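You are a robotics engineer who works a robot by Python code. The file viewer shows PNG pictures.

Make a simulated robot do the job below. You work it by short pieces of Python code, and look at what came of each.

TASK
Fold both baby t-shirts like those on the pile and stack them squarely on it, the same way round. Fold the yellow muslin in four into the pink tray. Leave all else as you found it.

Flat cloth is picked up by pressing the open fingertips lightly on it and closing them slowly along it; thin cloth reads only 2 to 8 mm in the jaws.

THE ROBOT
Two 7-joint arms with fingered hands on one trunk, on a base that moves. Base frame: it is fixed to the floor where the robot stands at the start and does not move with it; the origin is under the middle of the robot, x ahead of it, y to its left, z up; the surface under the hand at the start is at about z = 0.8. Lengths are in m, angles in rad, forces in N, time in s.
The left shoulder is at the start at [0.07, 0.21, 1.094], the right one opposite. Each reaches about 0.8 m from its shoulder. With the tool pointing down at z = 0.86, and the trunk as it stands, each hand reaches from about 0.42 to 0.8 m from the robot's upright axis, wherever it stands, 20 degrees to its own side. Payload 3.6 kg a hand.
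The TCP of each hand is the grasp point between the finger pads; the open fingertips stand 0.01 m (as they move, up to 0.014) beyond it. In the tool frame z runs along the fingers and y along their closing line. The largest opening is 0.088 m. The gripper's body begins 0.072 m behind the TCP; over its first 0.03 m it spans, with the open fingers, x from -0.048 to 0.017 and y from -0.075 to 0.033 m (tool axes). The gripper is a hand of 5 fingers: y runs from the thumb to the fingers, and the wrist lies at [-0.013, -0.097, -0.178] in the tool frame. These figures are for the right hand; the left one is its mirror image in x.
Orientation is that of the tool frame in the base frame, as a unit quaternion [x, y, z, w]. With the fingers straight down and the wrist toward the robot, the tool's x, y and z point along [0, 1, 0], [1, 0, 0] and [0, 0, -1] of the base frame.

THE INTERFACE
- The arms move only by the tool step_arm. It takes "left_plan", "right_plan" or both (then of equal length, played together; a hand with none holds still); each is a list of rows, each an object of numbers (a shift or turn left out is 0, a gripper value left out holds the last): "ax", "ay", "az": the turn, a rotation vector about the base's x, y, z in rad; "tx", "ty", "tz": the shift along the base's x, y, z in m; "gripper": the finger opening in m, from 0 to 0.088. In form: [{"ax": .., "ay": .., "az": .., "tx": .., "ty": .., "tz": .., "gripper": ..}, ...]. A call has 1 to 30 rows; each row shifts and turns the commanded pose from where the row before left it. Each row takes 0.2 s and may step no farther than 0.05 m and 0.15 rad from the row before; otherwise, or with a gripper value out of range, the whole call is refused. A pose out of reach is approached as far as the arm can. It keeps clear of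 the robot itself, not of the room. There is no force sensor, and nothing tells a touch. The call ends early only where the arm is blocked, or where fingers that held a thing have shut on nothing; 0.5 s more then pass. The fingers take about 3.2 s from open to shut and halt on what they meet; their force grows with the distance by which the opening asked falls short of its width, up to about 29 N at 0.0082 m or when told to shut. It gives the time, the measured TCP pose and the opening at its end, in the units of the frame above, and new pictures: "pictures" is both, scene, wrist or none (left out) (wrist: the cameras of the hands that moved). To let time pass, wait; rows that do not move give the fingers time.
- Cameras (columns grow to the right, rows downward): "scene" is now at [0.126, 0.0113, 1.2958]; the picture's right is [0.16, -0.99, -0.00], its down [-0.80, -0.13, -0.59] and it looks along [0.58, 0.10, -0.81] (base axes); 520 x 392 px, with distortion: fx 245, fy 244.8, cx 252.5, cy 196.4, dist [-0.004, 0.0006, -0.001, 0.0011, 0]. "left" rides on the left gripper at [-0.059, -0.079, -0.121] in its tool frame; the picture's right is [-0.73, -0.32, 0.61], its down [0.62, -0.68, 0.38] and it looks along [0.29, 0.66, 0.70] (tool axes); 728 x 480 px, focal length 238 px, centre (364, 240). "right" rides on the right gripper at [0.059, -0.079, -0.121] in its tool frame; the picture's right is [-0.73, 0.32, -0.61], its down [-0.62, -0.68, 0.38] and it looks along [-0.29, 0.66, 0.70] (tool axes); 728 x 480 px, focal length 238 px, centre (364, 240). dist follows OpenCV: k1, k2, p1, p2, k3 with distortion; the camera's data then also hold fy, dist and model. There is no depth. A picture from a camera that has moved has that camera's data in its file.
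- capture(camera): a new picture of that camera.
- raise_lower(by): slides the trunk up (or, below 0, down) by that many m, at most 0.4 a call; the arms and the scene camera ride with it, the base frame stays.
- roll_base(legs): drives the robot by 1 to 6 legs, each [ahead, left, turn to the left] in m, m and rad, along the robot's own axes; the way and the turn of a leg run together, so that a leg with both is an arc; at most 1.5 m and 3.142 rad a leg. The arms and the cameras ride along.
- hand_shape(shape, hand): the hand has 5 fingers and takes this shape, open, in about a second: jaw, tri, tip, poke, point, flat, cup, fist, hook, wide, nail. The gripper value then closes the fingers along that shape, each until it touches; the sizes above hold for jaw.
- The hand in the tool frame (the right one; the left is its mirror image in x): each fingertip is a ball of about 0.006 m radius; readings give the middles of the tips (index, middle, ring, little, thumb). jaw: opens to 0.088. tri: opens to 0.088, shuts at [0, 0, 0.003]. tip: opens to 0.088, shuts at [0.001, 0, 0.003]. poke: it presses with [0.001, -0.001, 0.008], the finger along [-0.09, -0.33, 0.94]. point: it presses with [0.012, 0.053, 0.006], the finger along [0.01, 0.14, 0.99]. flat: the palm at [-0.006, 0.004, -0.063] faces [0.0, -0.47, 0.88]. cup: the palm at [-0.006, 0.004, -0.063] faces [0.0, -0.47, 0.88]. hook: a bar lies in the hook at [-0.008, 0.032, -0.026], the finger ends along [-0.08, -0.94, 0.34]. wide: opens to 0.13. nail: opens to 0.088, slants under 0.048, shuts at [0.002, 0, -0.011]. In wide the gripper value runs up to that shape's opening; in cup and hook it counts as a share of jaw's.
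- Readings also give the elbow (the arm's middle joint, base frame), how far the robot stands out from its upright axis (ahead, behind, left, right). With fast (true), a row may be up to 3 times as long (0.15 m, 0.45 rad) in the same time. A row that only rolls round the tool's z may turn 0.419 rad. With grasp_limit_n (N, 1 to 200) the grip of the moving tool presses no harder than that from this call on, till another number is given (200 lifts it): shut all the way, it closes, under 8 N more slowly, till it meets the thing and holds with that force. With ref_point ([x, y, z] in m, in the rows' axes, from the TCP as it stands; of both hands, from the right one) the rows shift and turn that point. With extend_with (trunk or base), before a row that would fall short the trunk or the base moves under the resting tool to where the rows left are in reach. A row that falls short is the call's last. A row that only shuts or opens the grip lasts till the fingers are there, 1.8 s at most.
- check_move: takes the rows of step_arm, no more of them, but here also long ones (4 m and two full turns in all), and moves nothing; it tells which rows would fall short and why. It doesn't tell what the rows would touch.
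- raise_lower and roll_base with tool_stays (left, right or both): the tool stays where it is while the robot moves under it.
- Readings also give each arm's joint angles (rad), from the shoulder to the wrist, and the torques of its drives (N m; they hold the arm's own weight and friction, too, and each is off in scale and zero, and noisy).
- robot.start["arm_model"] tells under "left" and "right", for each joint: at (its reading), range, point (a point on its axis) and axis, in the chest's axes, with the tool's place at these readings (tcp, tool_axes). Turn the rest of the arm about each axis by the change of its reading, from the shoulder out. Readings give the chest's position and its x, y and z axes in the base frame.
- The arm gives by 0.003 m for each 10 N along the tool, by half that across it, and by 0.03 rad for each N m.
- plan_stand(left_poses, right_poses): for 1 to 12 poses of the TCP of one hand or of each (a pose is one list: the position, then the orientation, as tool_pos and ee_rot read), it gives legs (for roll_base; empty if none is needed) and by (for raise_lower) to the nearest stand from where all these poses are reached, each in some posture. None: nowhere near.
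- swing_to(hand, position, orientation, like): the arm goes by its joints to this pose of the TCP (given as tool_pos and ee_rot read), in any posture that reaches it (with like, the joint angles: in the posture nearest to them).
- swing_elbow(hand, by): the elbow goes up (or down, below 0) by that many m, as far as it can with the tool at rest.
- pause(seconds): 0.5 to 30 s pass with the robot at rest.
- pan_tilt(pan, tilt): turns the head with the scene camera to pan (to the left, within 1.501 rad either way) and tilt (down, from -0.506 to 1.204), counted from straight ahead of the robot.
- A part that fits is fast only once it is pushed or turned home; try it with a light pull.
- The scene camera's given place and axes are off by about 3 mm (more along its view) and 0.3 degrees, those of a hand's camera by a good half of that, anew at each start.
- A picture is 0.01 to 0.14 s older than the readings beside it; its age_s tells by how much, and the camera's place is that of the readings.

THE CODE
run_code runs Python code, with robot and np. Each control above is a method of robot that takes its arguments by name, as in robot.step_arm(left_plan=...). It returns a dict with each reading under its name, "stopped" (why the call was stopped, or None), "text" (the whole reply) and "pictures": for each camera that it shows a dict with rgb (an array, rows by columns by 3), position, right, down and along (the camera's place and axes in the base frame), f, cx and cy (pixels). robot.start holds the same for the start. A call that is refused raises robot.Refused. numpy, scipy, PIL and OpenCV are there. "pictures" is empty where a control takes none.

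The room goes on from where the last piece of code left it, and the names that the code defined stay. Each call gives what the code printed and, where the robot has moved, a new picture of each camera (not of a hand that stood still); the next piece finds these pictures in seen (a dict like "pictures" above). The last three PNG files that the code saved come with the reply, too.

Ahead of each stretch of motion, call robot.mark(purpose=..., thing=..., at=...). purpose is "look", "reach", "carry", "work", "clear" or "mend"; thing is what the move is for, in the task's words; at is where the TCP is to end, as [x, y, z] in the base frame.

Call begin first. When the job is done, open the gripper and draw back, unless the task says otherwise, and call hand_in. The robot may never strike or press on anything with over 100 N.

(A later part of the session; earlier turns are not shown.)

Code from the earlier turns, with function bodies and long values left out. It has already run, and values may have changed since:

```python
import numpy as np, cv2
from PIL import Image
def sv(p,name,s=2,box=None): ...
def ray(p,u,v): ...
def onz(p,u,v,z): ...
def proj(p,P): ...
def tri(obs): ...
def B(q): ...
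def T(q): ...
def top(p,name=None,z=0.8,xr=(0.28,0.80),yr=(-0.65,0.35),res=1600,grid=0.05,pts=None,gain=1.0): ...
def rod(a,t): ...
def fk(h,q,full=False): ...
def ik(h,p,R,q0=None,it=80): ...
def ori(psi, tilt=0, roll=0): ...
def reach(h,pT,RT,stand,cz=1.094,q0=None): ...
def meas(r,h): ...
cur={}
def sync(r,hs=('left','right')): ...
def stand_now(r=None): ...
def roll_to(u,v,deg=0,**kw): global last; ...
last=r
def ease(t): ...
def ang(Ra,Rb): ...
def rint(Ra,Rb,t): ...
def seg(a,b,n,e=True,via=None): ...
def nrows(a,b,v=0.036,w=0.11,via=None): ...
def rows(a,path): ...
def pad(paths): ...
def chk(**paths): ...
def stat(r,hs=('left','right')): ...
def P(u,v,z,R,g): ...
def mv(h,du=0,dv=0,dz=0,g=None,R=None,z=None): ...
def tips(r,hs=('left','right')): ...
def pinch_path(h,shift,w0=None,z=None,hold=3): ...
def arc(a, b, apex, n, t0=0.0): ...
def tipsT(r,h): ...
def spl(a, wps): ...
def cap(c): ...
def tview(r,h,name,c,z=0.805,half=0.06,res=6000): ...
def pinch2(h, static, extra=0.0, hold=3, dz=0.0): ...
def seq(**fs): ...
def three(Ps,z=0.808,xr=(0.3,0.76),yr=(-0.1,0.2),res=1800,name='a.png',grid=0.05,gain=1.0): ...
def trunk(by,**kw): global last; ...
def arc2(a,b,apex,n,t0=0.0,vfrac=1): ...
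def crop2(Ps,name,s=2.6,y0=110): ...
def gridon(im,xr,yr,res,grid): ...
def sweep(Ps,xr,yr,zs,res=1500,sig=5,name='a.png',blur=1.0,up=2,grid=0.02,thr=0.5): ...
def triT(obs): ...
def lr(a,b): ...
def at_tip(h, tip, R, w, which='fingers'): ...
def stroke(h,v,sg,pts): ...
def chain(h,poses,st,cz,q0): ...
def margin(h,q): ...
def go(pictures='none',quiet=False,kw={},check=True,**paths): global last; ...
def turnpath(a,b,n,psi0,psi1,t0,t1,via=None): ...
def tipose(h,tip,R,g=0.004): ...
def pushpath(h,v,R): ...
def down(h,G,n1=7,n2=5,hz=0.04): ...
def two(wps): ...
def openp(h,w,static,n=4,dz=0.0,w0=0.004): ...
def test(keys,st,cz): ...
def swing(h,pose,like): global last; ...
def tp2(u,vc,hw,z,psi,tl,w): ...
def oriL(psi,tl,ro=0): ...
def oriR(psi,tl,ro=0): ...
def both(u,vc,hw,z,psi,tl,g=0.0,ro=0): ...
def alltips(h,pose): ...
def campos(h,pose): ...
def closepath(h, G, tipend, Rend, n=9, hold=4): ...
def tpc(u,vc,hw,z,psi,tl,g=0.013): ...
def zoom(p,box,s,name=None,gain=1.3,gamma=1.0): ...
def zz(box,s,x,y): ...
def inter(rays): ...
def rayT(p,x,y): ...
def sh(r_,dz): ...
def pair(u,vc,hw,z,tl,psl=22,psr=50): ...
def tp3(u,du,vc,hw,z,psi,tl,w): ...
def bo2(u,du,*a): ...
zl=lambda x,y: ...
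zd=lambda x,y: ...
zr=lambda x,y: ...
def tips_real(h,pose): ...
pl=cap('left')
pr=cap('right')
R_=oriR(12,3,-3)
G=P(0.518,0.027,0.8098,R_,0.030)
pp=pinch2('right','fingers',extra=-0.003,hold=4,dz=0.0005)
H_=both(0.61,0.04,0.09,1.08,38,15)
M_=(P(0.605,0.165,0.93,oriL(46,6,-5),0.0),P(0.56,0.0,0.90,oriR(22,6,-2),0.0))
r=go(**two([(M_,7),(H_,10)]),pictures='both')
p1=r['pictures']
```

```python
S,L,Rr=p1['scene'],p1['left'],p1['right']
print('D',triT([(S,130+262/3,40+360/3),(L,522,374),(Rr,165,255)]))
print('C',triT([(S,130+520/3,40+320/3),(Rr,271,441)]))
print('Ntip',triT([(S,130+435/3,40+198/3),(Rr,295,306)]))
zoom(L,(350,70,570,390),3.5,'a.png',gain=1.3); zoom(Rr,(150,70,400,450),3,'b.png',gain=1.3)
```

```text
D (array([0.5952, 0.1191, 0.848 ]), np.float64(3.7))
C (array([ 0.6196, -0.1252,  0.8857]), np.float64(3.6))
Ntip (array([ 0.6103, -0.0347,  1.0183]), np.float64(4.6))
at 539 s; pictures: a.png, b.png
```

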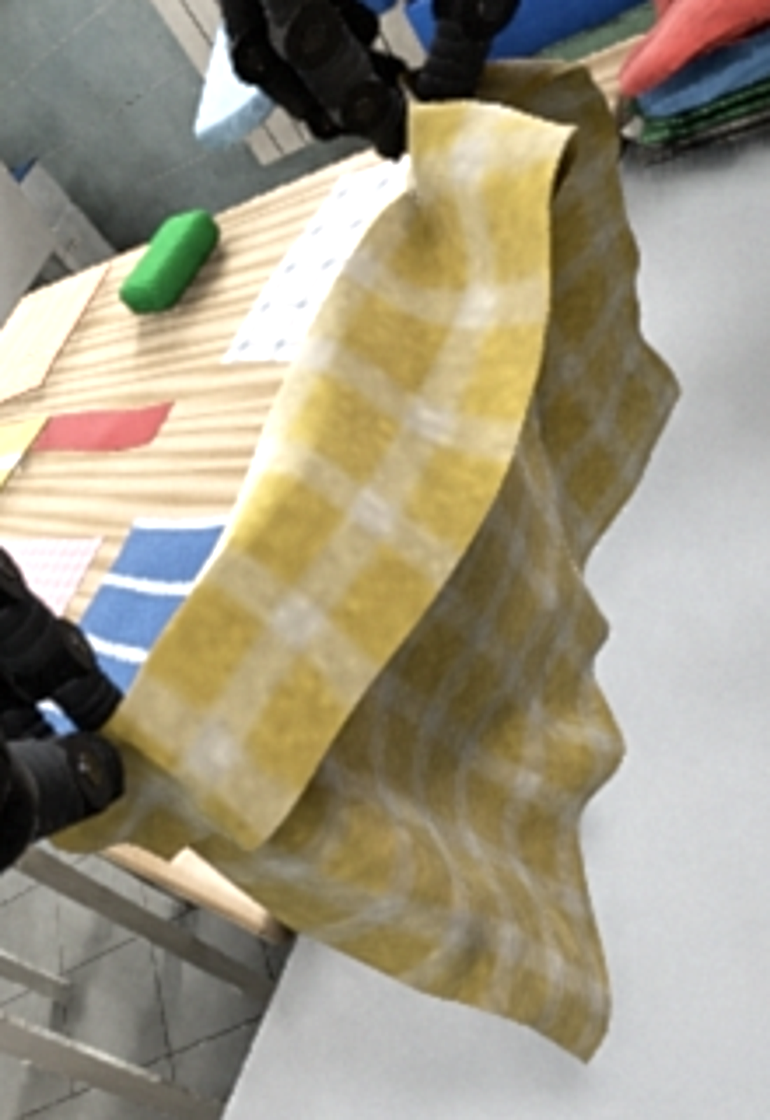

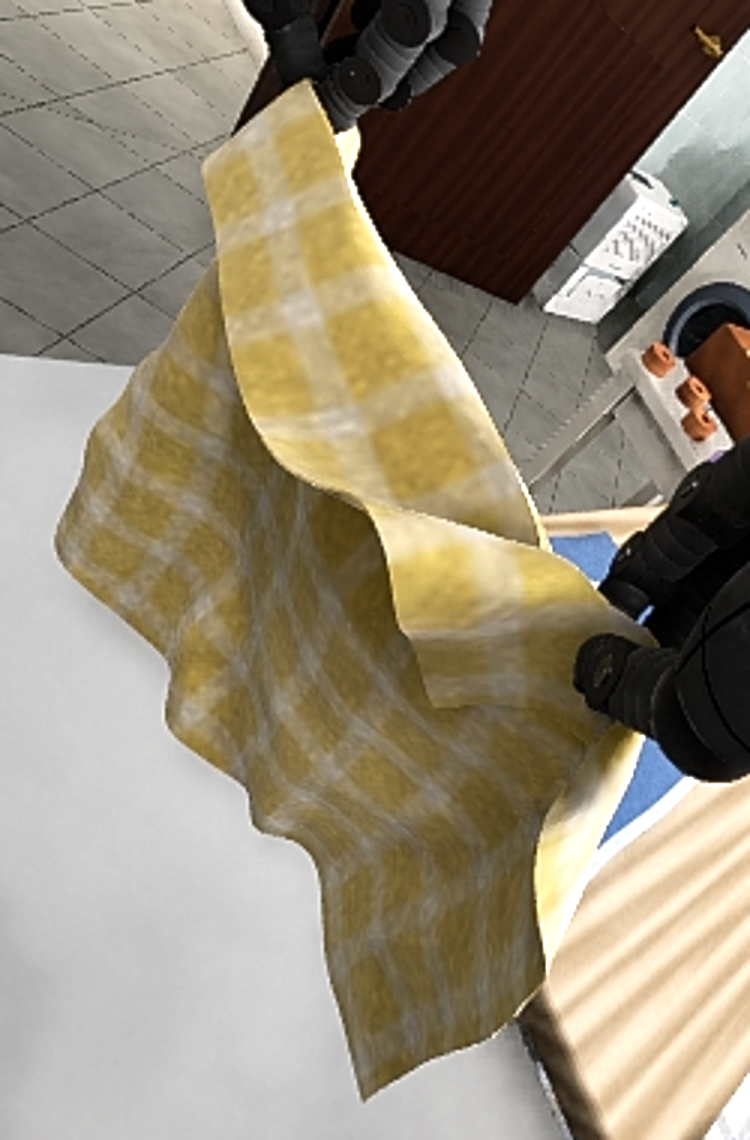

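```python
def pr2(uL,uR,z,psi,tl,vc=0.04,hw=0.09,g=0.0): return P(uL,vc+hw,z,oriL(psi,tl),g),P(uR,vc-hw,z,oriR(psi,tl),g)
w=[(pr2(0.595,0.605,1.03,38,15),4),(pr2(0.525,0.54,0.968,38,14),5),(pr2(0.425,0.44,0.905,38,10),6),(pr2(0.34,0.347,0.868,38,2),5),(pr2(0.328,0.336,0.822,38,-3),4)]
robot.mark(purpose='work',thing='yellow muslin',at=B(w[-1][0][1][0]).tolist())
r=go(**two(w),pictures='both'); p1=r['pictures']; print(r['left_joint angles'],r['right_joint angles'])
three([p1['scene'],p1['left'],p1['right']],z=0.803,xr=(0.26,0.66),yr=(-0.18,0.22),res=1400,name='c.png',grid=0.05,gain=1.15)
```

```text
left p [0.327  0.1291 0.8224] err mm [-1.  -0.9  0.4] ang 0.005 w 0.0 tq [8.54, 2.35, 4.16, 3.14, -0.29, 0.12, 0.04]
right p [ 0.3362 -0.0508  0.8222] err mm [ 0.2 -0.8  0.2] ang 0.003 w 0.0059 tq [9.6, 0.97, 5.62, 3.45, -0.22, 0.28, 0.0]
[1.126, 1.016, -1.761, 2.384, 0.497, -0.981, 0.969] [0.852, 0.827, -1.457, 2.335, 0.473, -1.201, 0.911]
at 546 s; pictures: scene, right, left, c.png
```

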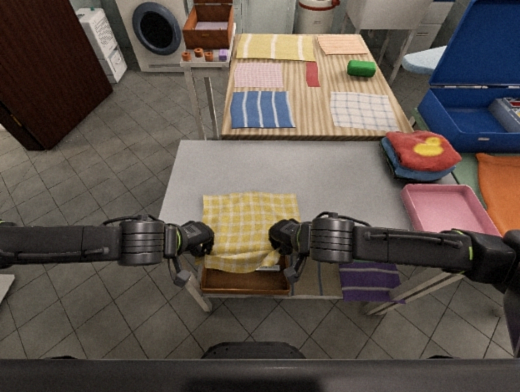

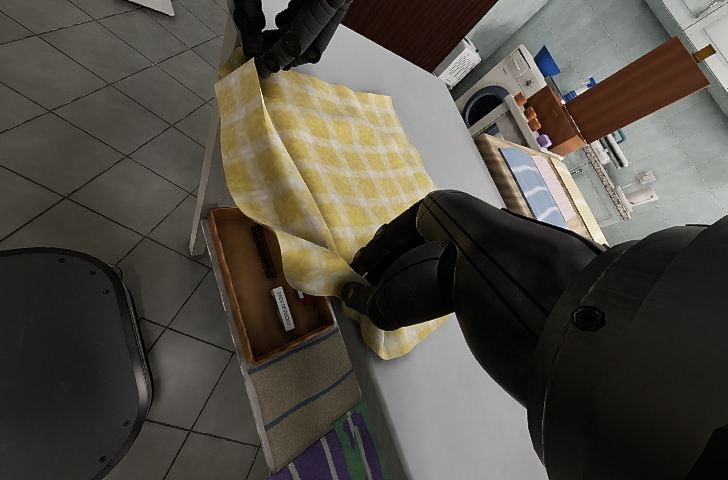

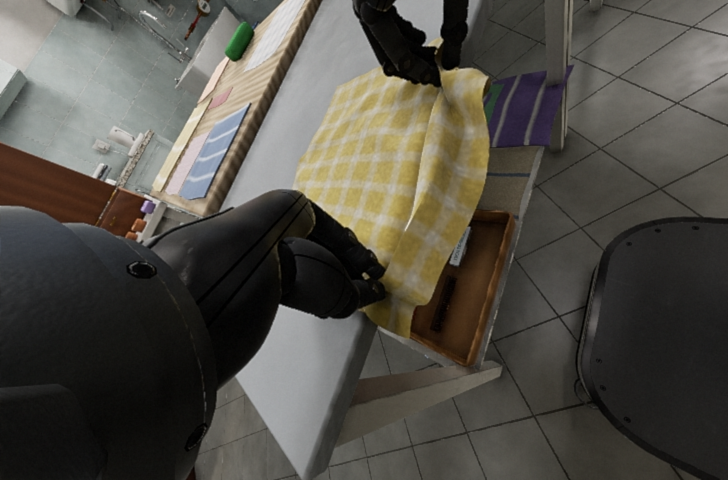

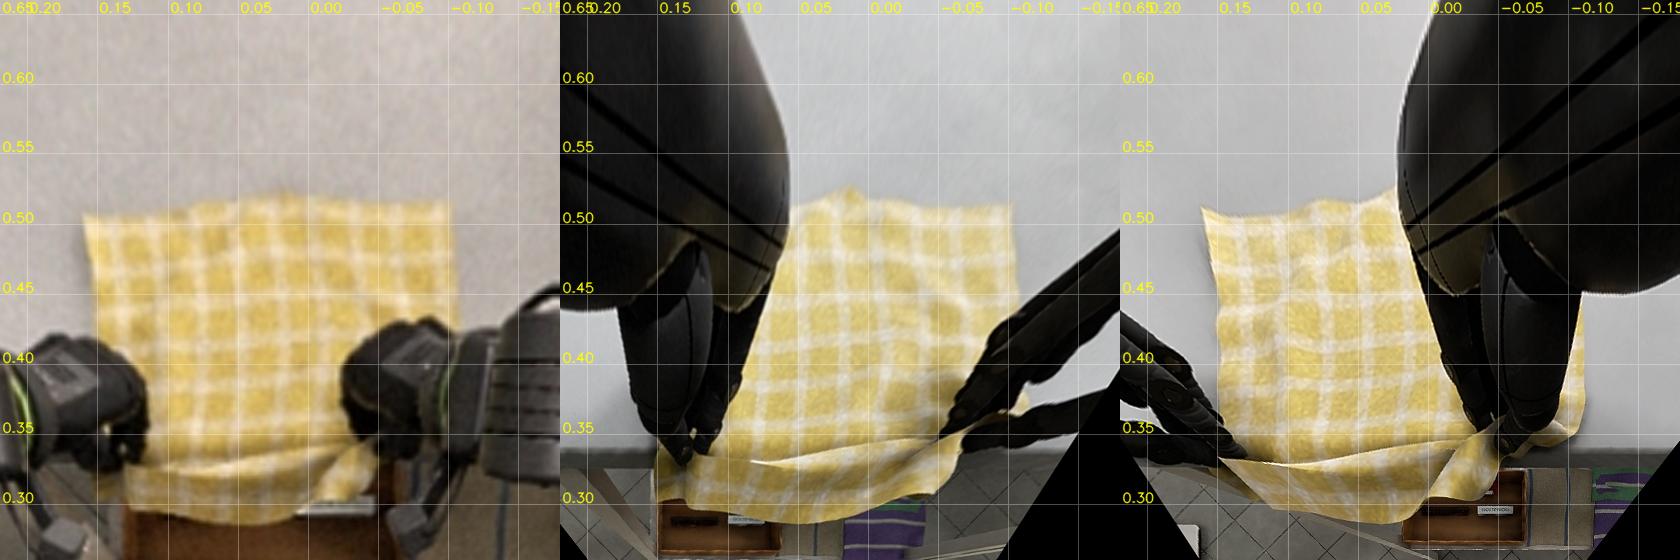

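```python
E=pr2(0.360,0.368,0.8125,38,-2,hw=0.093)
robot.mark(purpose='clear',thing='yellow muslin',at=B(E[1][0]).tolist())
pp=two([(E,4)])
sv_=dict(cur)
for h in ('left','right'):
    cur[h]=pp[h][-1]; pp[h]=pp[h]+openp(h,0.034,'fingers',4,dz=0.0)+[]
    pp[h]+=[pp[h][-1]]*2
cur.update(sv_)
print([tips_real(h,pp[h][-1])[[0,4]].tolist() for h in pp])
r=go(**pp,pictures='both'); p1=r['pictures']
three([p1['scene'],p1['left'],p1['right']],z=0.803,xr=(0.26,0.66),yr=(-0.18,0.22),res=1400,name='c.png',grid=0.05,gain=1.15)
```

```text
[[[0.3628, 0.1251, 0.8074], [0.3301, 0.1574, 0.8101]], [[0.3708, -0.0451, 0.8074], [0.3381, -0.0774, 0.8101]]]
left p [0.3476 0.1418 0.8129] err mm [-0.6 -0.4  0.4] ang 0.007 w 0.0312 tq [8.97, 2.38, 4.6, 3.09, -0.26, 0.16, 0.04]
right p [ 0.3561 -0.0629  0.8122] err mm [-0.1 -0.6 -0.3] ang 0.002 w 0.033 tq [9.97, 2.14, 5.63, 3.88, -0.23, 0.31, 0.04]
at 548 s; pictures: scene, right, left, c.png
```

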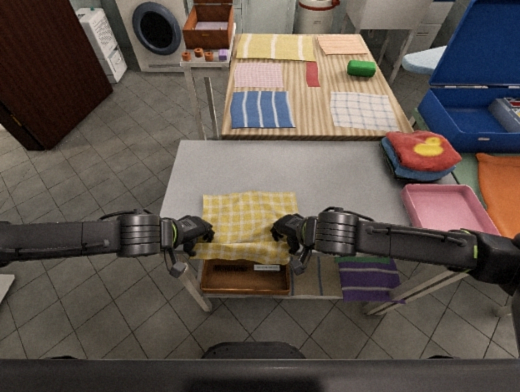

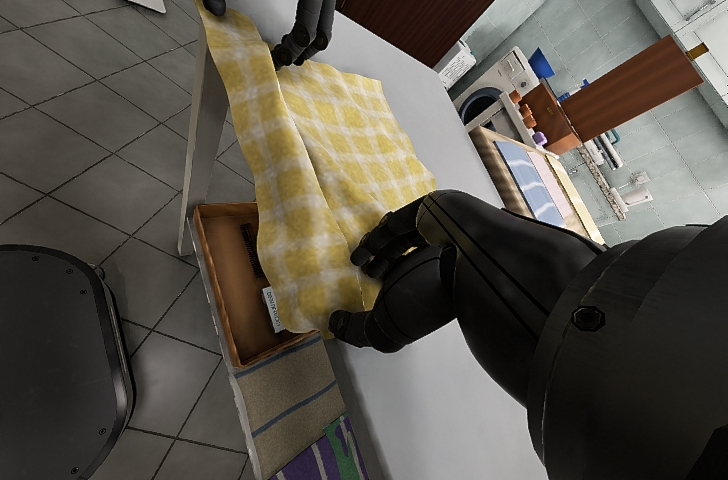

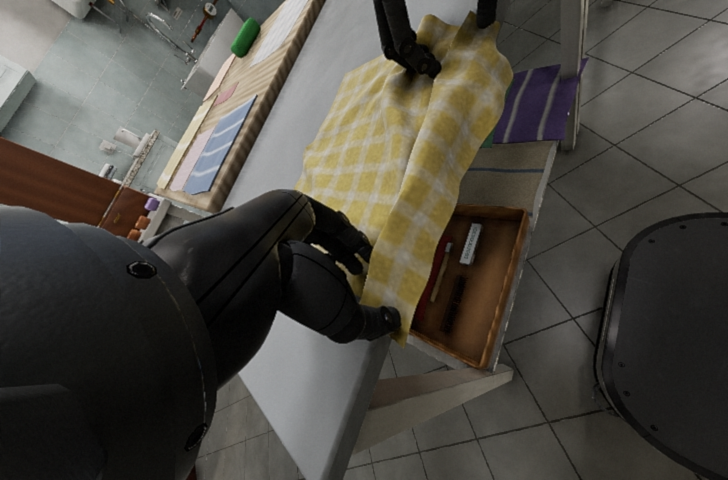

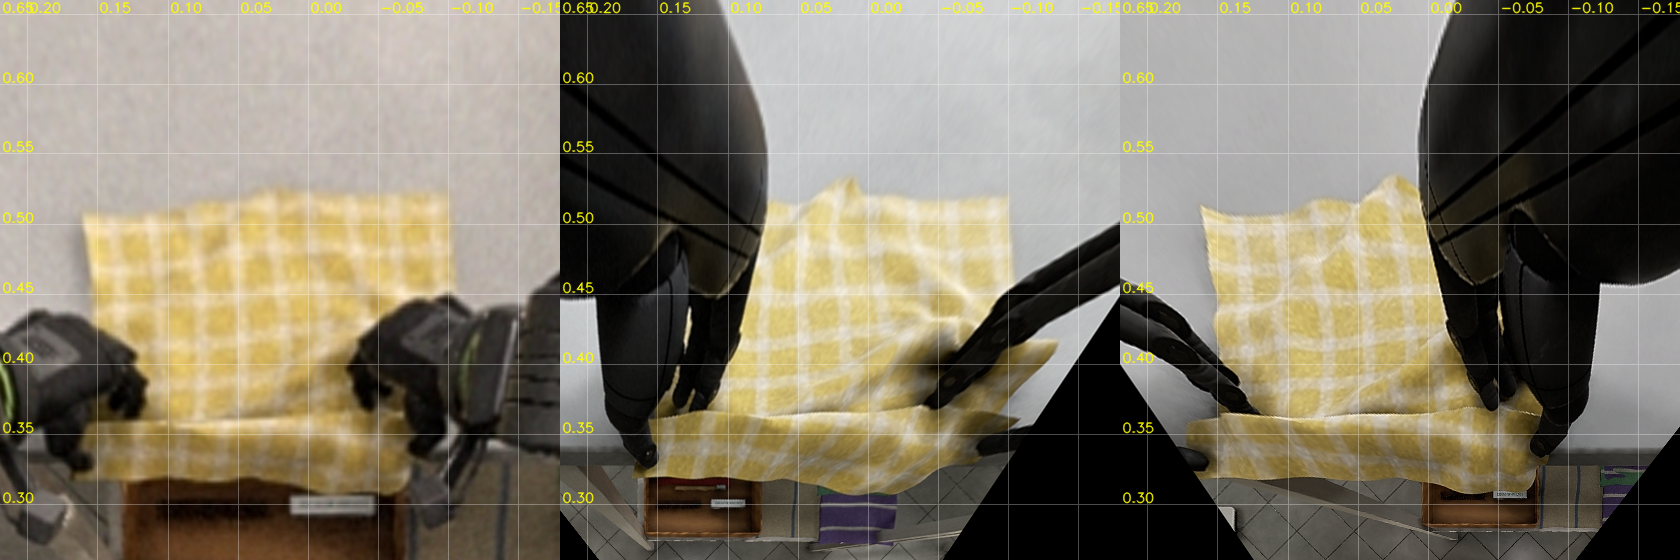

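```python
GL=P(0.484,0.143,0.8100,oriL(12,2,-2),0.030); GR=P(0.494,-0.087,0.8100,oriR(12,2,-2),0.030)
up=lambda G,dz,du=0: (G[0]+[du,0,dz],G[1],G[2])
robot.mark(purpose='reach',thing='yellow muslin',at=B(GR[0]).tolist())
a=(up(cur['left'],0.03,0.002),up(cur['right'],0.03,0.002))
m=(P(0.42,0.145,0.862,oriL(24,0),0.03),P(0.43,-0.078,0.862,oriR(24,0),0.03))
r=go(**two([(a,3),(m,4),((up(GL,0.035,-0.004),up(GR,0.035,-0.004)),5)]),pictures='both'); p1=r['pictures']
three([p1['scene'],p1['left'],p1['right']],z=0.802,xr=(0.28,0.58),yr=(-0.16,0.22),res=1500,name='c.png',grid=0.05,gain=1.15)
crop2([(p1,'left'),(p1,'right')],'a.png',y0=150)
```

```text
left p [0.4797 0.1426 0.845 ] err mm [-0.3 -0.4 -0. ] ang 0.004 w 0.029 tq [11.14, 1.22, 5.59, 1.98, -0.5, 0.0, 0.07]
right p [ 0.4901 -0.0886  0.845 ] err mm [ 0.1 -1.6 -0. ] ang 0.003 w 0.0306 tq [11.73, 0.69, 6.51, 3.3, -0.46, 0.32, 0.07]
at 551 s; pictures: scene, right, left, c.png, a.png
```

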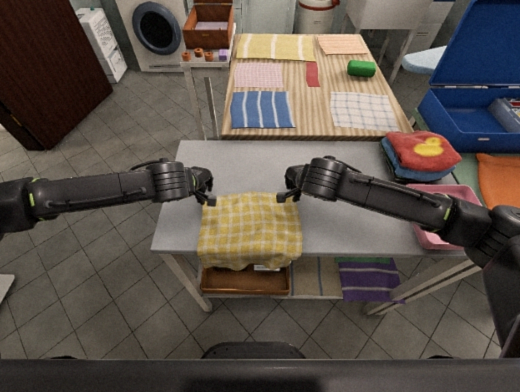

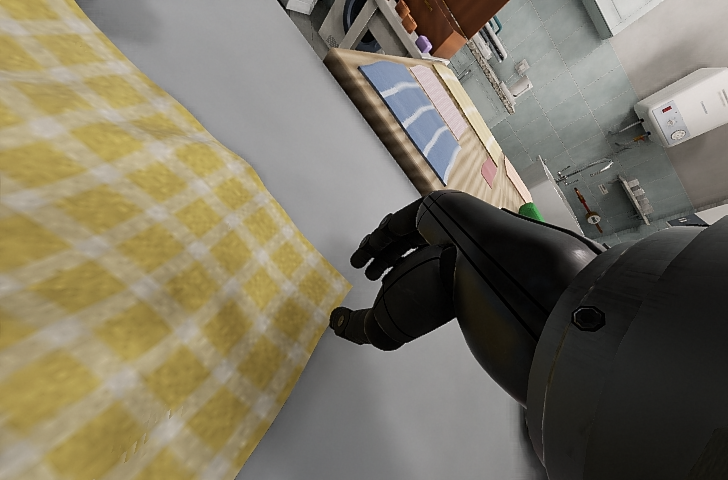

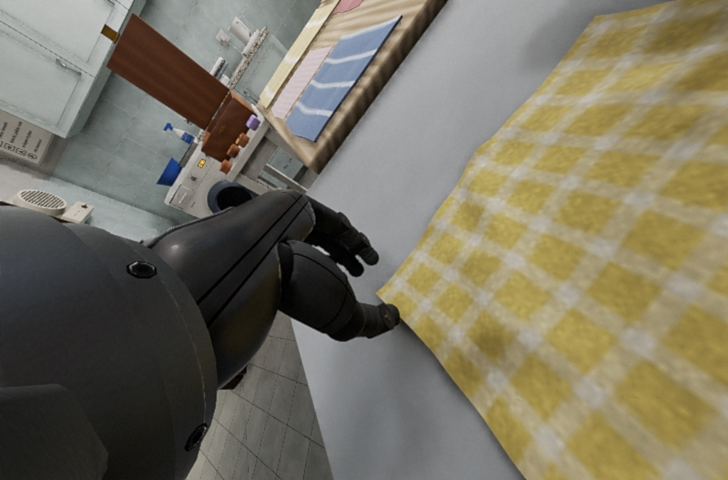

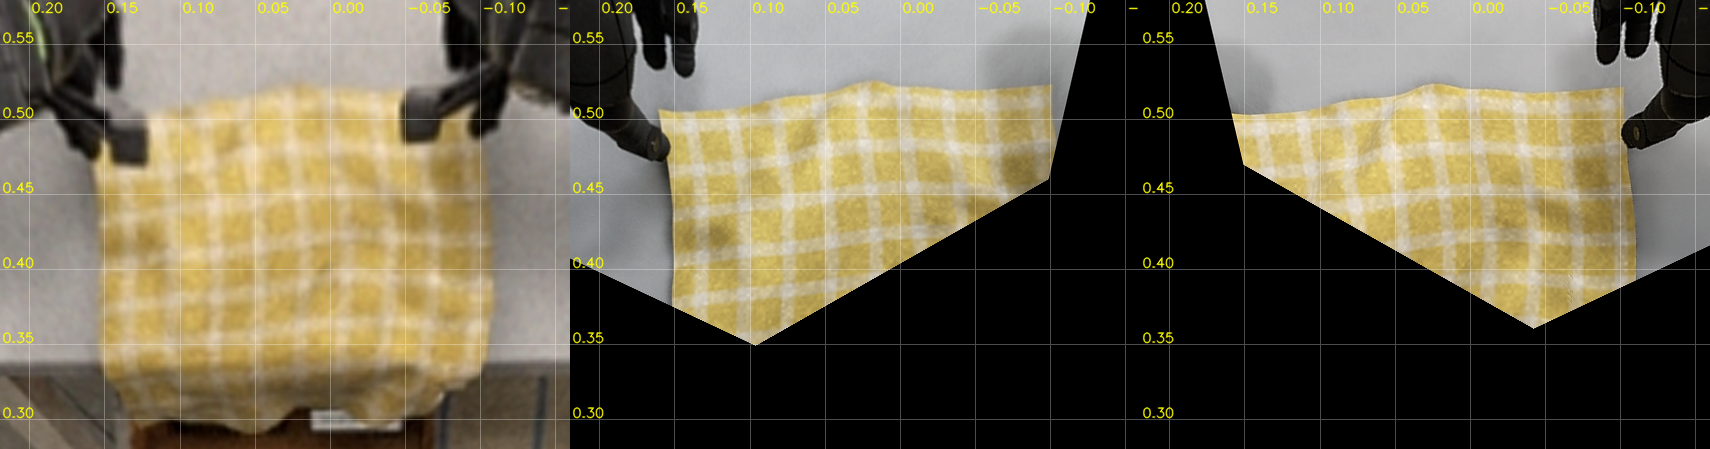

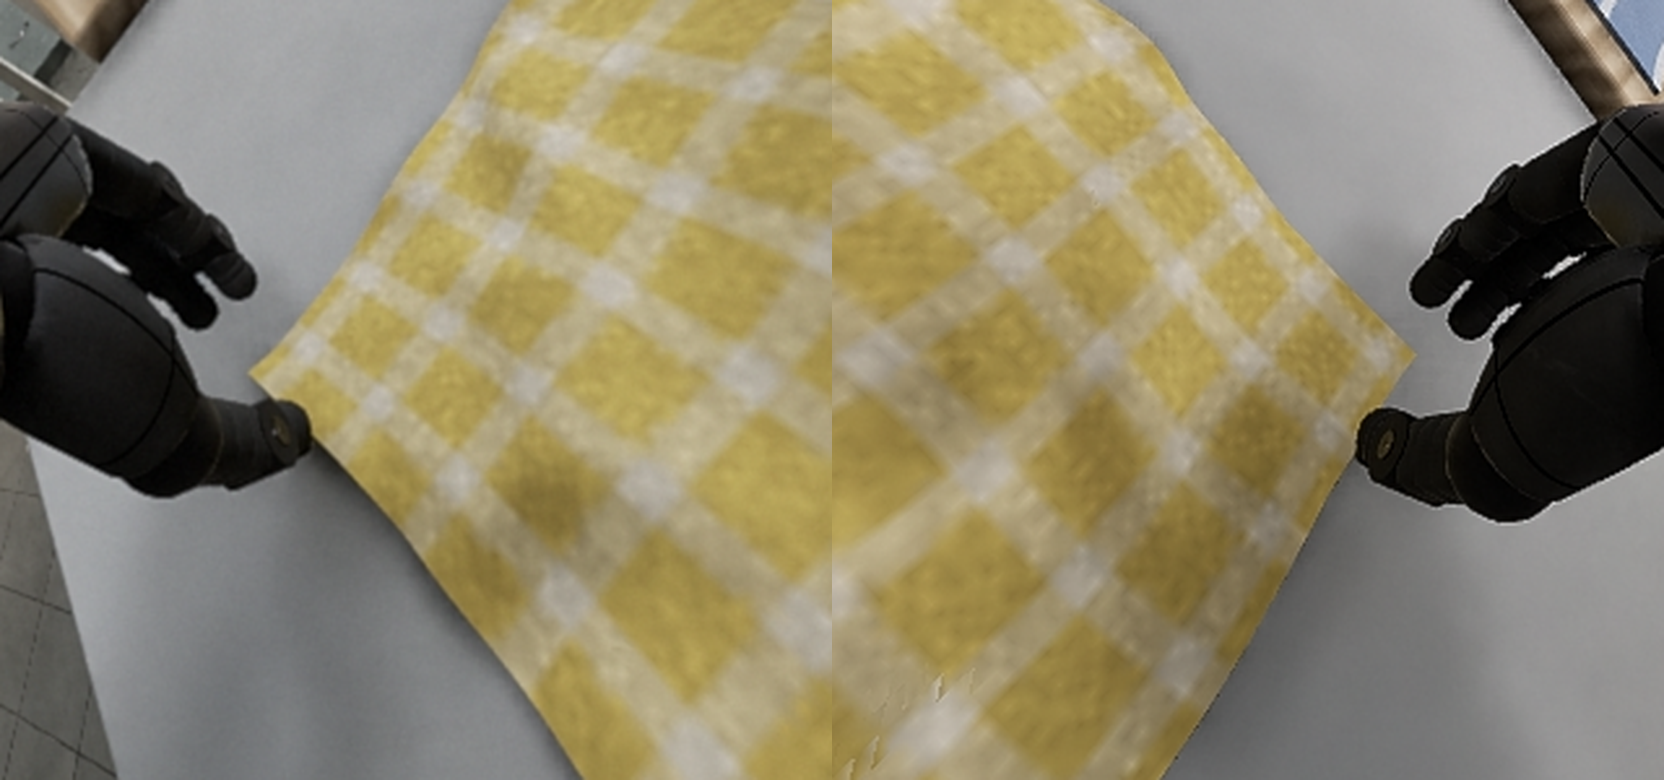

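```python
GL=P(0.477,0.137,0.8096,oriL(7,1.5,3),0.030); GR=P(0.493,-0.083,0.8096,oriR(7,1.5,3),0.030)
print(tips_real('left',GL).tolist()); print(tips_real('right',GR).tolist())
robot.mark(purpose='reach',thing='yellow muslin',at=B(GR[0]).tolist())
pp=two([((up(GL,0.008),up(GR,0.008)),3),((GL,GR),2)])
for h,G in (('left',GL),('right',GR)):
    pp[h]+=[G]+[(G[0],G[1],w_) for w_ in (0.0265,0.023,0.0195,0.016,0.0128)]+[(G[0],G[1],0.0)]*5
r=go(**pp,pictures='wrist'); p1=r['pictures']
print(tipsT(r,'left').tolist(),tipsT(r,'right').tolist())
crop2([(p1,'left'),(p1,'right')],'a.png',y0=150)
```

```text
[[0.4966, 0.1298, 0.8061], [0.4986, 0.1431, 0.8072], [0.5012, 0.1569, 0.8093], [0.5031, 0.171, 0.8185], [0.4558, 0.1402, 0.8058]]
[[0.5126, -0.0758, 0.8061], [0.5146, -0.0891, 0.8072], [0.5172, -0.1029, 0.8093], [0.5191, -0.117, 0.8185], [0.4718, -0.0862, 0.8058]]
STOPPED stopped in row 15 (left hand): the held thing left the tool; the commanded pose is now the measured one
left p [0.4766 0.1366 0.8101] err mm [-0.4 -0.4  0.5] ang 0.003 w 0.0 tq [11.07, 2.26, 4.76, 2.63, -0.27, 0.02, 0.08]
right p [ 0.4936 -0.0836  0.811 ] err mm [ 0.6 -0.6  1.4] ang 0.002 w 0.0081 tq [11.78, 1.13, 5.99, 3.4, -0.28, 0.09, 0.03]
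Traceback (most recent call last):
  File "code178", line 8, in <module>
    r=go(**pp,pictures='wrist'); p1=r['pictures']
  File "code49", line 22, in go
    print('STOPPED',r['stopped']); stat(r,paths.keys()); sync(r,paths.keys()); raise RuntimeError('stopped: '+r['text'][:300])
                                                                               ^^^^^^^^^^^^^^^^^^^^^^^^^^^^^^^^^^^^^^^^^^^^^^^
RuntimeError: stopped: time: 556.4
left_tool_pos: [0.4262, 0.2533, 0.8101]
left_ee_rot: [0.658, 0.753, -0.007, 0.027]
left_grip_width: 0.0
left_shape: jaw
left_fingertips: [[-0.0082, 0.002, 0.0028], [0.0086, -0.002, 0.0028], [0.0228, -0.0012, 0.0008], [0.0364, -0.0006, -0.0103], [0.0, 0.001, 0.0018]]
left_joint angles: [1
at 557 s; pictures: scene, right, left
```

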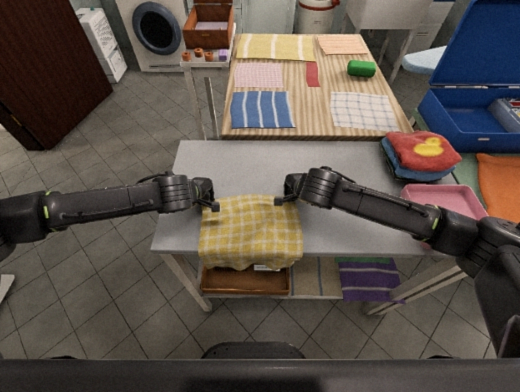

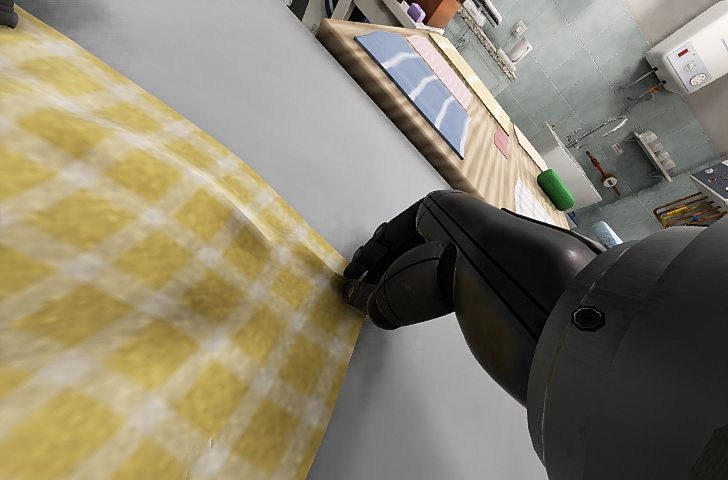

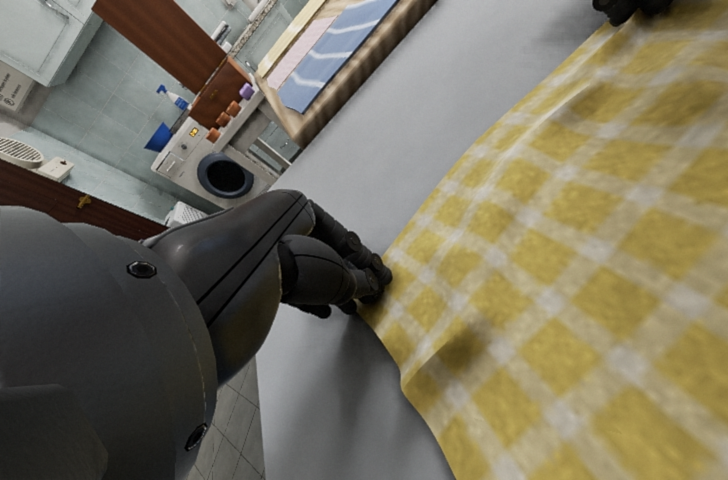

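```python
p1=dict(seen)
print(last['left_fingertips'],last['right_fingertips'],last['left_grip_width'],last['right_grip_width'])
print(tipsT(last,'left').tolist(),tipsT(last,'right').tolist())
a=zoom(p1['left'],(300,210,460,370),5,gain=1.5); b=zoom(p1['right'],(268,210,428,370),5,gain=1.5)
Image.fromarray(np.hstack([a,b])).save('a.png')
a=zoom(p1['left'],(560,0,720,110),5,gain=1.5); b=zoom(p1['right'],(0,0,160,110),5,gain=1.5)
Image.fromarray(np.hstack([a,b])).save('b.png')
three([p1['scene'],p1['left'],p1['right']],z=0.802,xr=(0.28,0.58),yr=(-0.16,0.22),res=1500,name='c.png',grid=0.05,gain=1.15)
print(cur['left'][2],cur['right'][2])
```

```text
[[-0.0082, 0.002, 0.0028], [0.0086, -0.002, 0.0028], [0.0228, -0.0012, 0.0008], [0.0364, -0.0006, -0.0103], [0.0, 0.001, 0.0018]] [[0.0055, 0.0079, 0.003], [-0.0088, 0.008, 0.0029], [-0.0226, 0.0053, 0.0], [-0.0366, 0.0071, -0.0097], [0.0009, -0.0013, 0.0]] 0.0 0.0081
[[0.4776, 0.1281, 0.8078], [0.4757, 0.1453, 0.8068], [0.4782, 0.1594, 0.8081], [0.4803, 0.1733, 0.8186], [0.4776, 0.1364, 0.8083]] [[0.5008, -0.077, 0.8085], [0.5026, -0.0912, 0.8079], [0.5016, -0.1054, 0.81], [0.5049, -0.1195, 0.819], [0.4922, -0.0829, 0.811]]
0.0 0.0
at 557 s; pictures: a.png, b.png, c.png
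```

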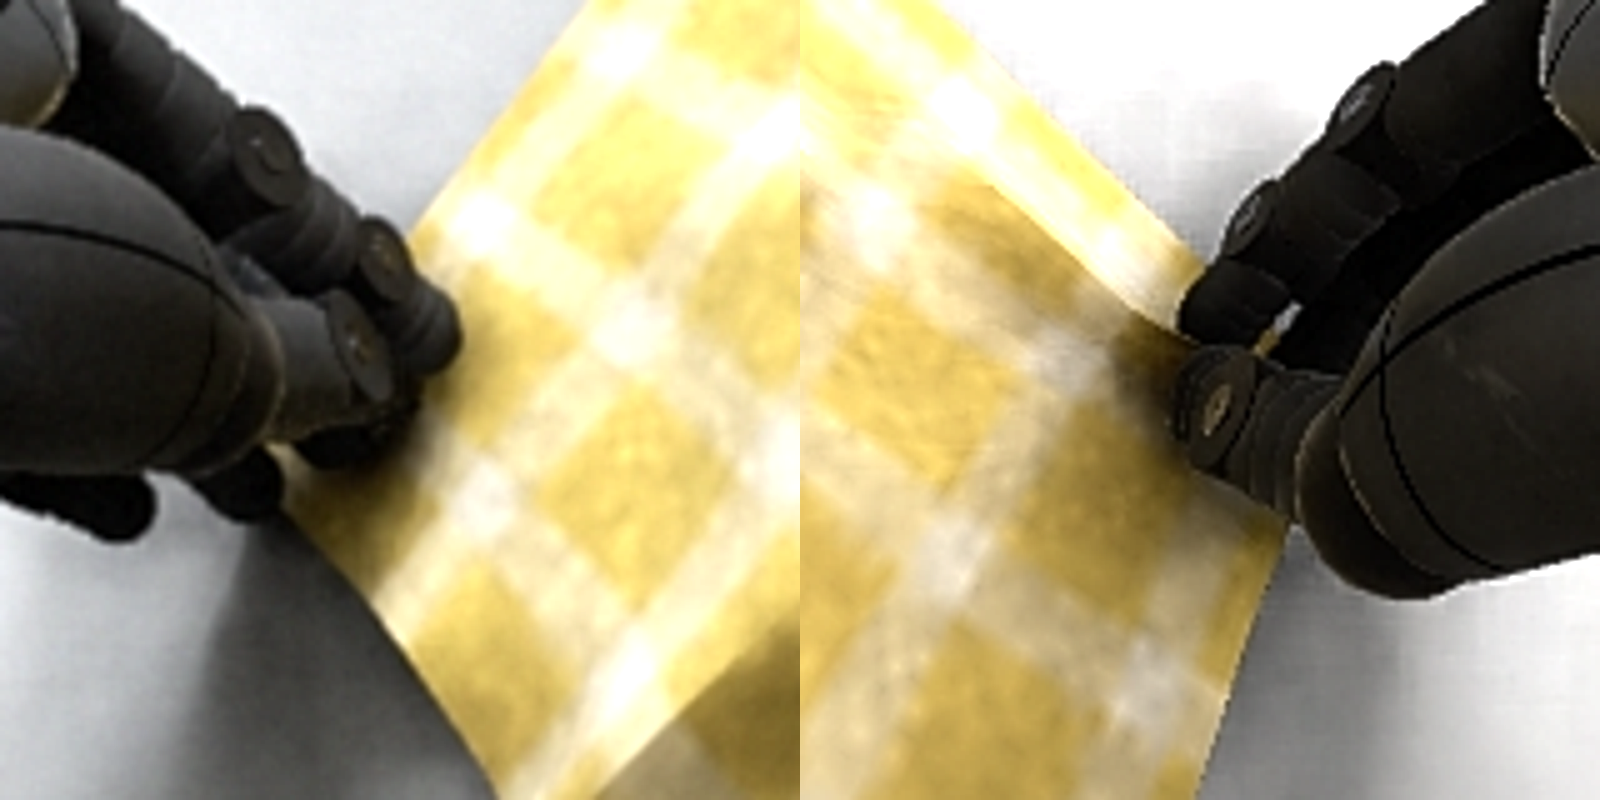

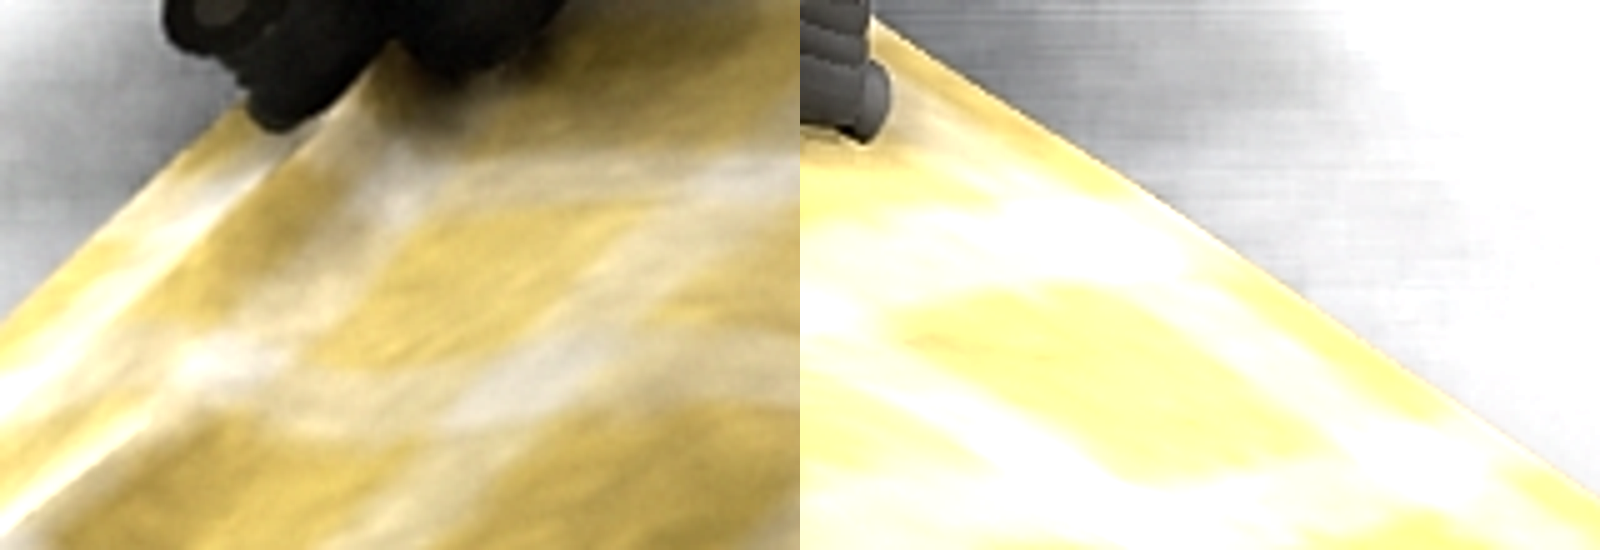

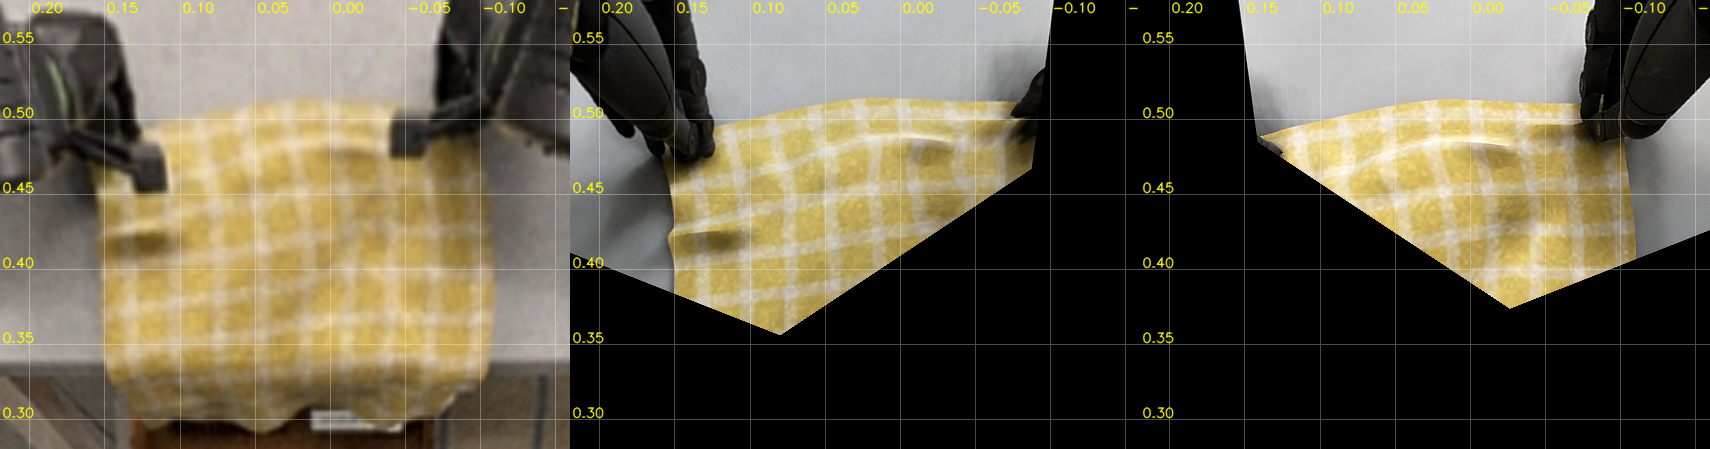

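```python
R_=oriL(4,1.5,0)
w_=0.058
G=at_tip('left',[0.4785,0.1365,0.8072],R_,w_); print(G[0],tips_real('left',G).tolist())
robot.mark(purpose='mend',thing='yellow muslin',at=B(G[0]).tolist())
a=cur['left']
path=spl(a,[((a[0]+[-0.002,0,0.014],a[1],0.016),3),((G[0]+[0.006,0,0.024],R_,w_),5),((G[0]+[0,0,0.016],R_,w_),3),(G,3)])
r=go(left=path,pictures='wrist'); p1=r['pictures']; print(tipsT(r,'left').tolist())
zoom(p1['left'],(280,180,560,440),4,'a.png',gain=1.2)
```

```text
[0.44337937 0.13695099 0.80928278] [[0.4773, 0.1301, 0.8059], [0.4786, 0.1433, 0.8077], [0.4805, 0.1571, 0.8105], [0.4816, 0.1708, 0.8204], [0.4081, 0.1402, 0.8052]]
left p [0.443  0.1368 0.8106] err mm [-0.4 -0.2  1.3] ang 0.007 w 0.0583 tq [9.8, 1.84, 4.86, 2.22, -0.28, -0.05, 0.0]
[[0.4779, 0.1294, 0.8083], [0.4781, 0.1441, 0.8096], [0.4795, 0.1568, 0.8116], [0.4816, 0.1699, 0.8227], [0.4078, 0.1395, 0.8067]]
at 561 s; pictures: scene, left, a.png
```

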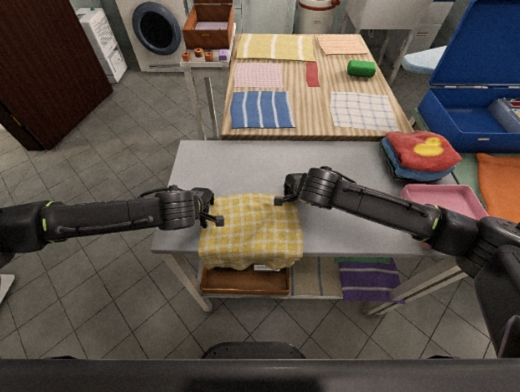

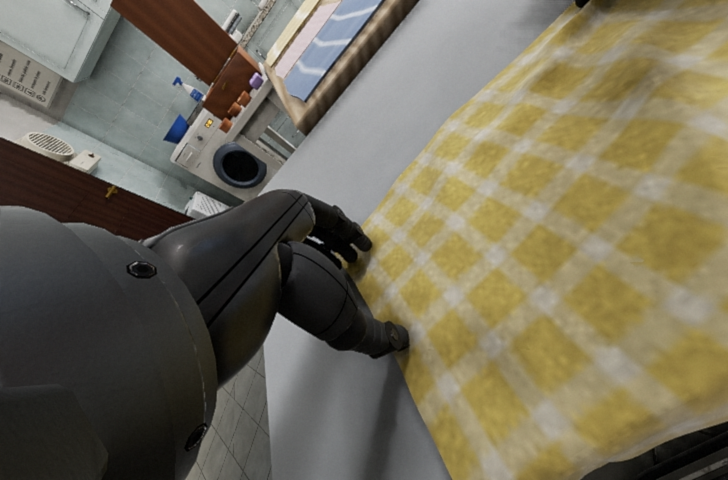

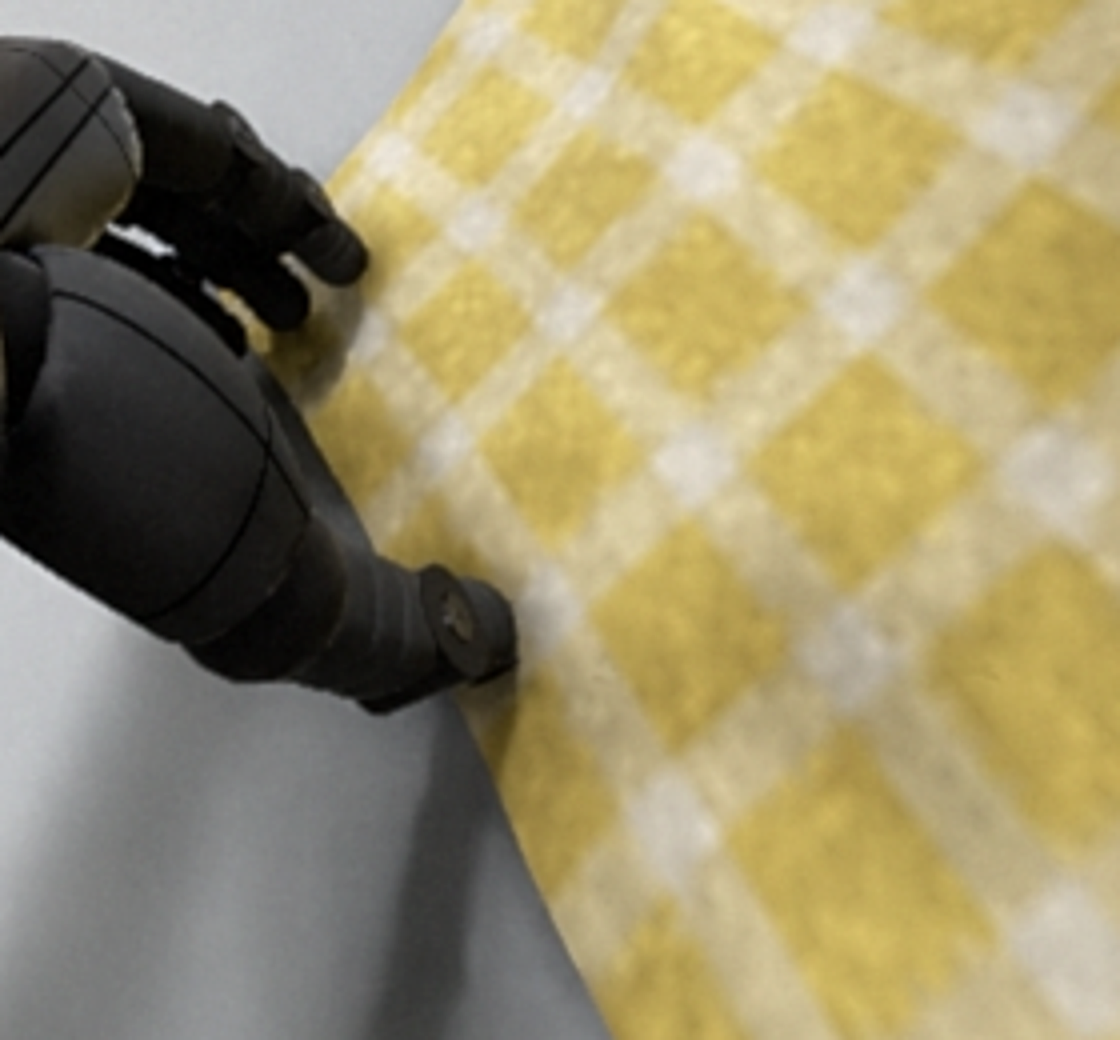

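```python
R2=oriL(4,0.5,0)
def closing(h,tip0,tip1,Rs,ws):
    out=[]
    for i,w_ in enumerate(ws):
        t=(i+1)/len(ws); a=at_tip(h,np.array(tip0)+(np.array(tip1)-np.array(tip0))*t,Rs,max(w_,0.008)); out.append((a[0],a[1],w_))
    return out
path=closing('left',[0.4785,0.1365,0.8068],[0.474,0.137,0.8066],R2,[0.054,0.050,0.046,0.042,0.038,0.034])
r=go(left=path,pictures='wrist'); p1=r['pictures']; print(tipsT(r,'left').tolist())
zoom(p1['left'],(280,180,560,440),4,'a.png',gain=1.2)
```

```text
left p [0.451  0.1364 0.8101] err mm [ 0.1 -0.3  0.7] ang 0.007 w 0.0253 tq [11.23, 2.12, 5.62, 2.27, -0.33, 0.04, 0.01]
[[0.4665, 0.1306, 0.8066], [0.4698, 0.1438, 0.8089], [0.4658, 0.1571, 0.8102], [0.4684, 0.1713, 0.8205], [0.4365, 0.1378, 0.8088]]
at 563 s; pictures: scene, left, a.png
```

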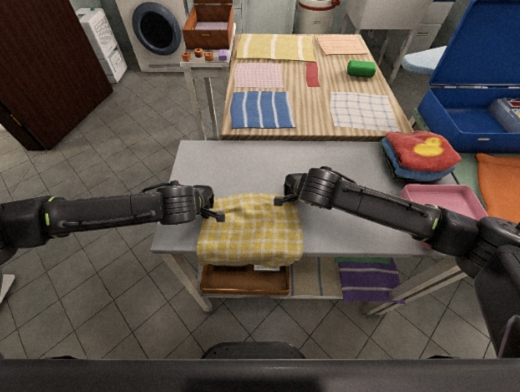

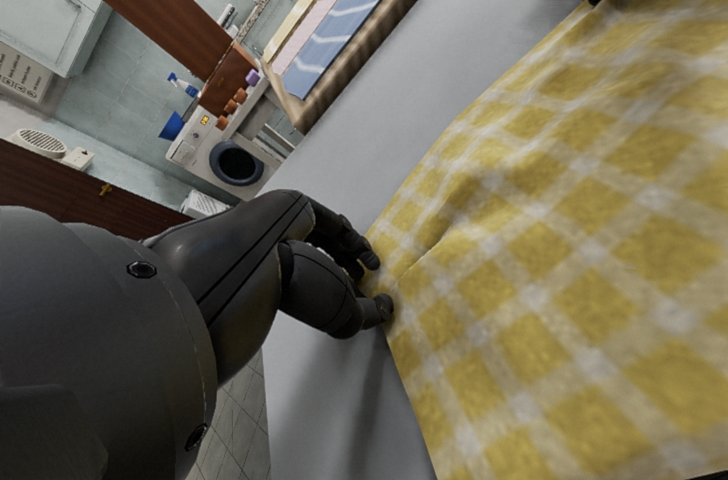

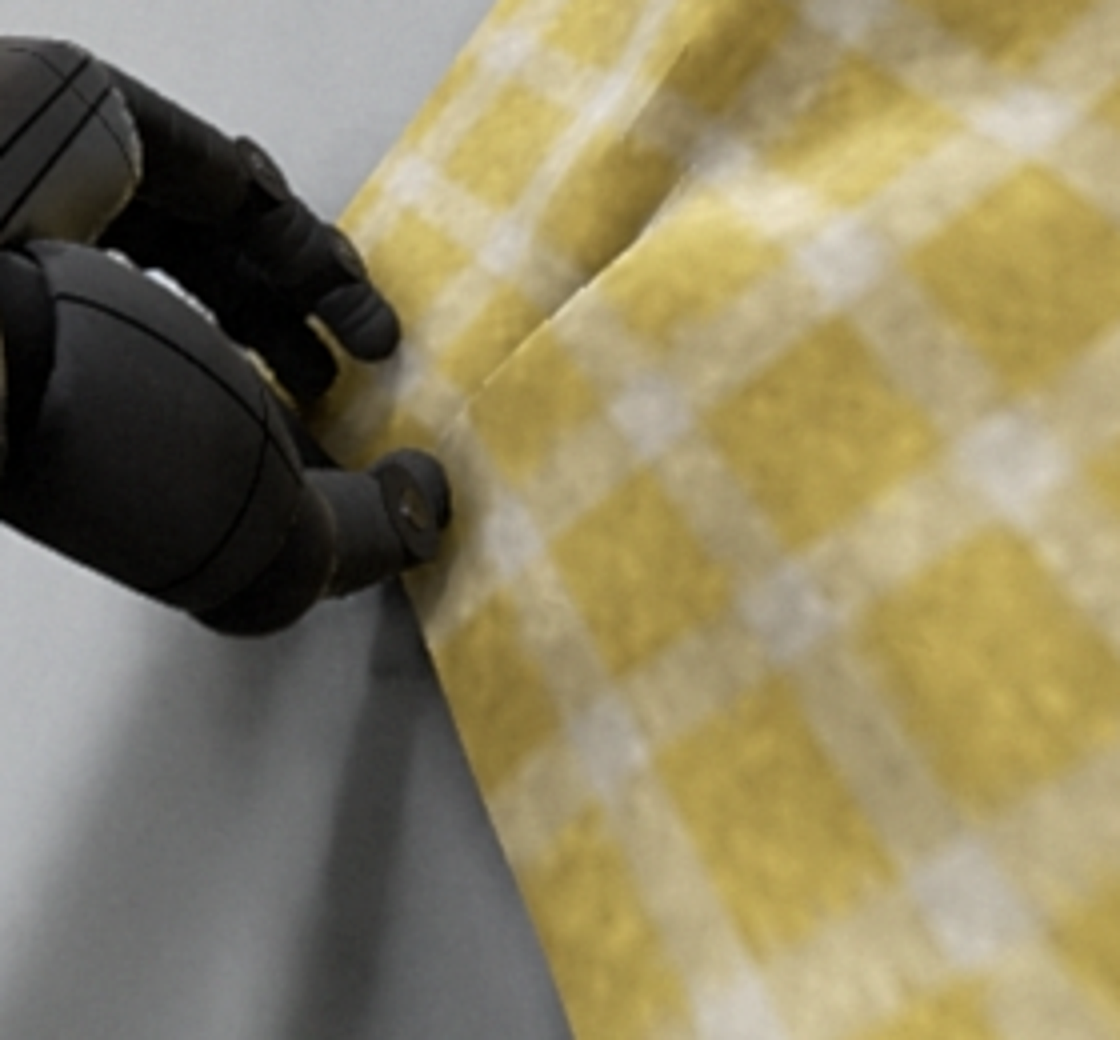

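```python
pr=cap('right')
three([p1['left'],pr],z=0.802,xr=(0.38,0.53),yr=(0.02,0.18),res=5000,name='c.png',grid=0.01,gain=1.15)
zoom(pr,(0,0,200,160),5,'b.png',gain=1.1)
print(last['left_fingertips'])
```

```text
[[-0.0046, 0.0159, 0.0037], [0.0088, 0.0182, 0.0014], [0.0218, 0.0133, -0.0001], [0.0361, 0.015, -0.0104], [0.0004, -0.0146, 0.0011]]
at 563 s; pictures: c.png, b.png
```

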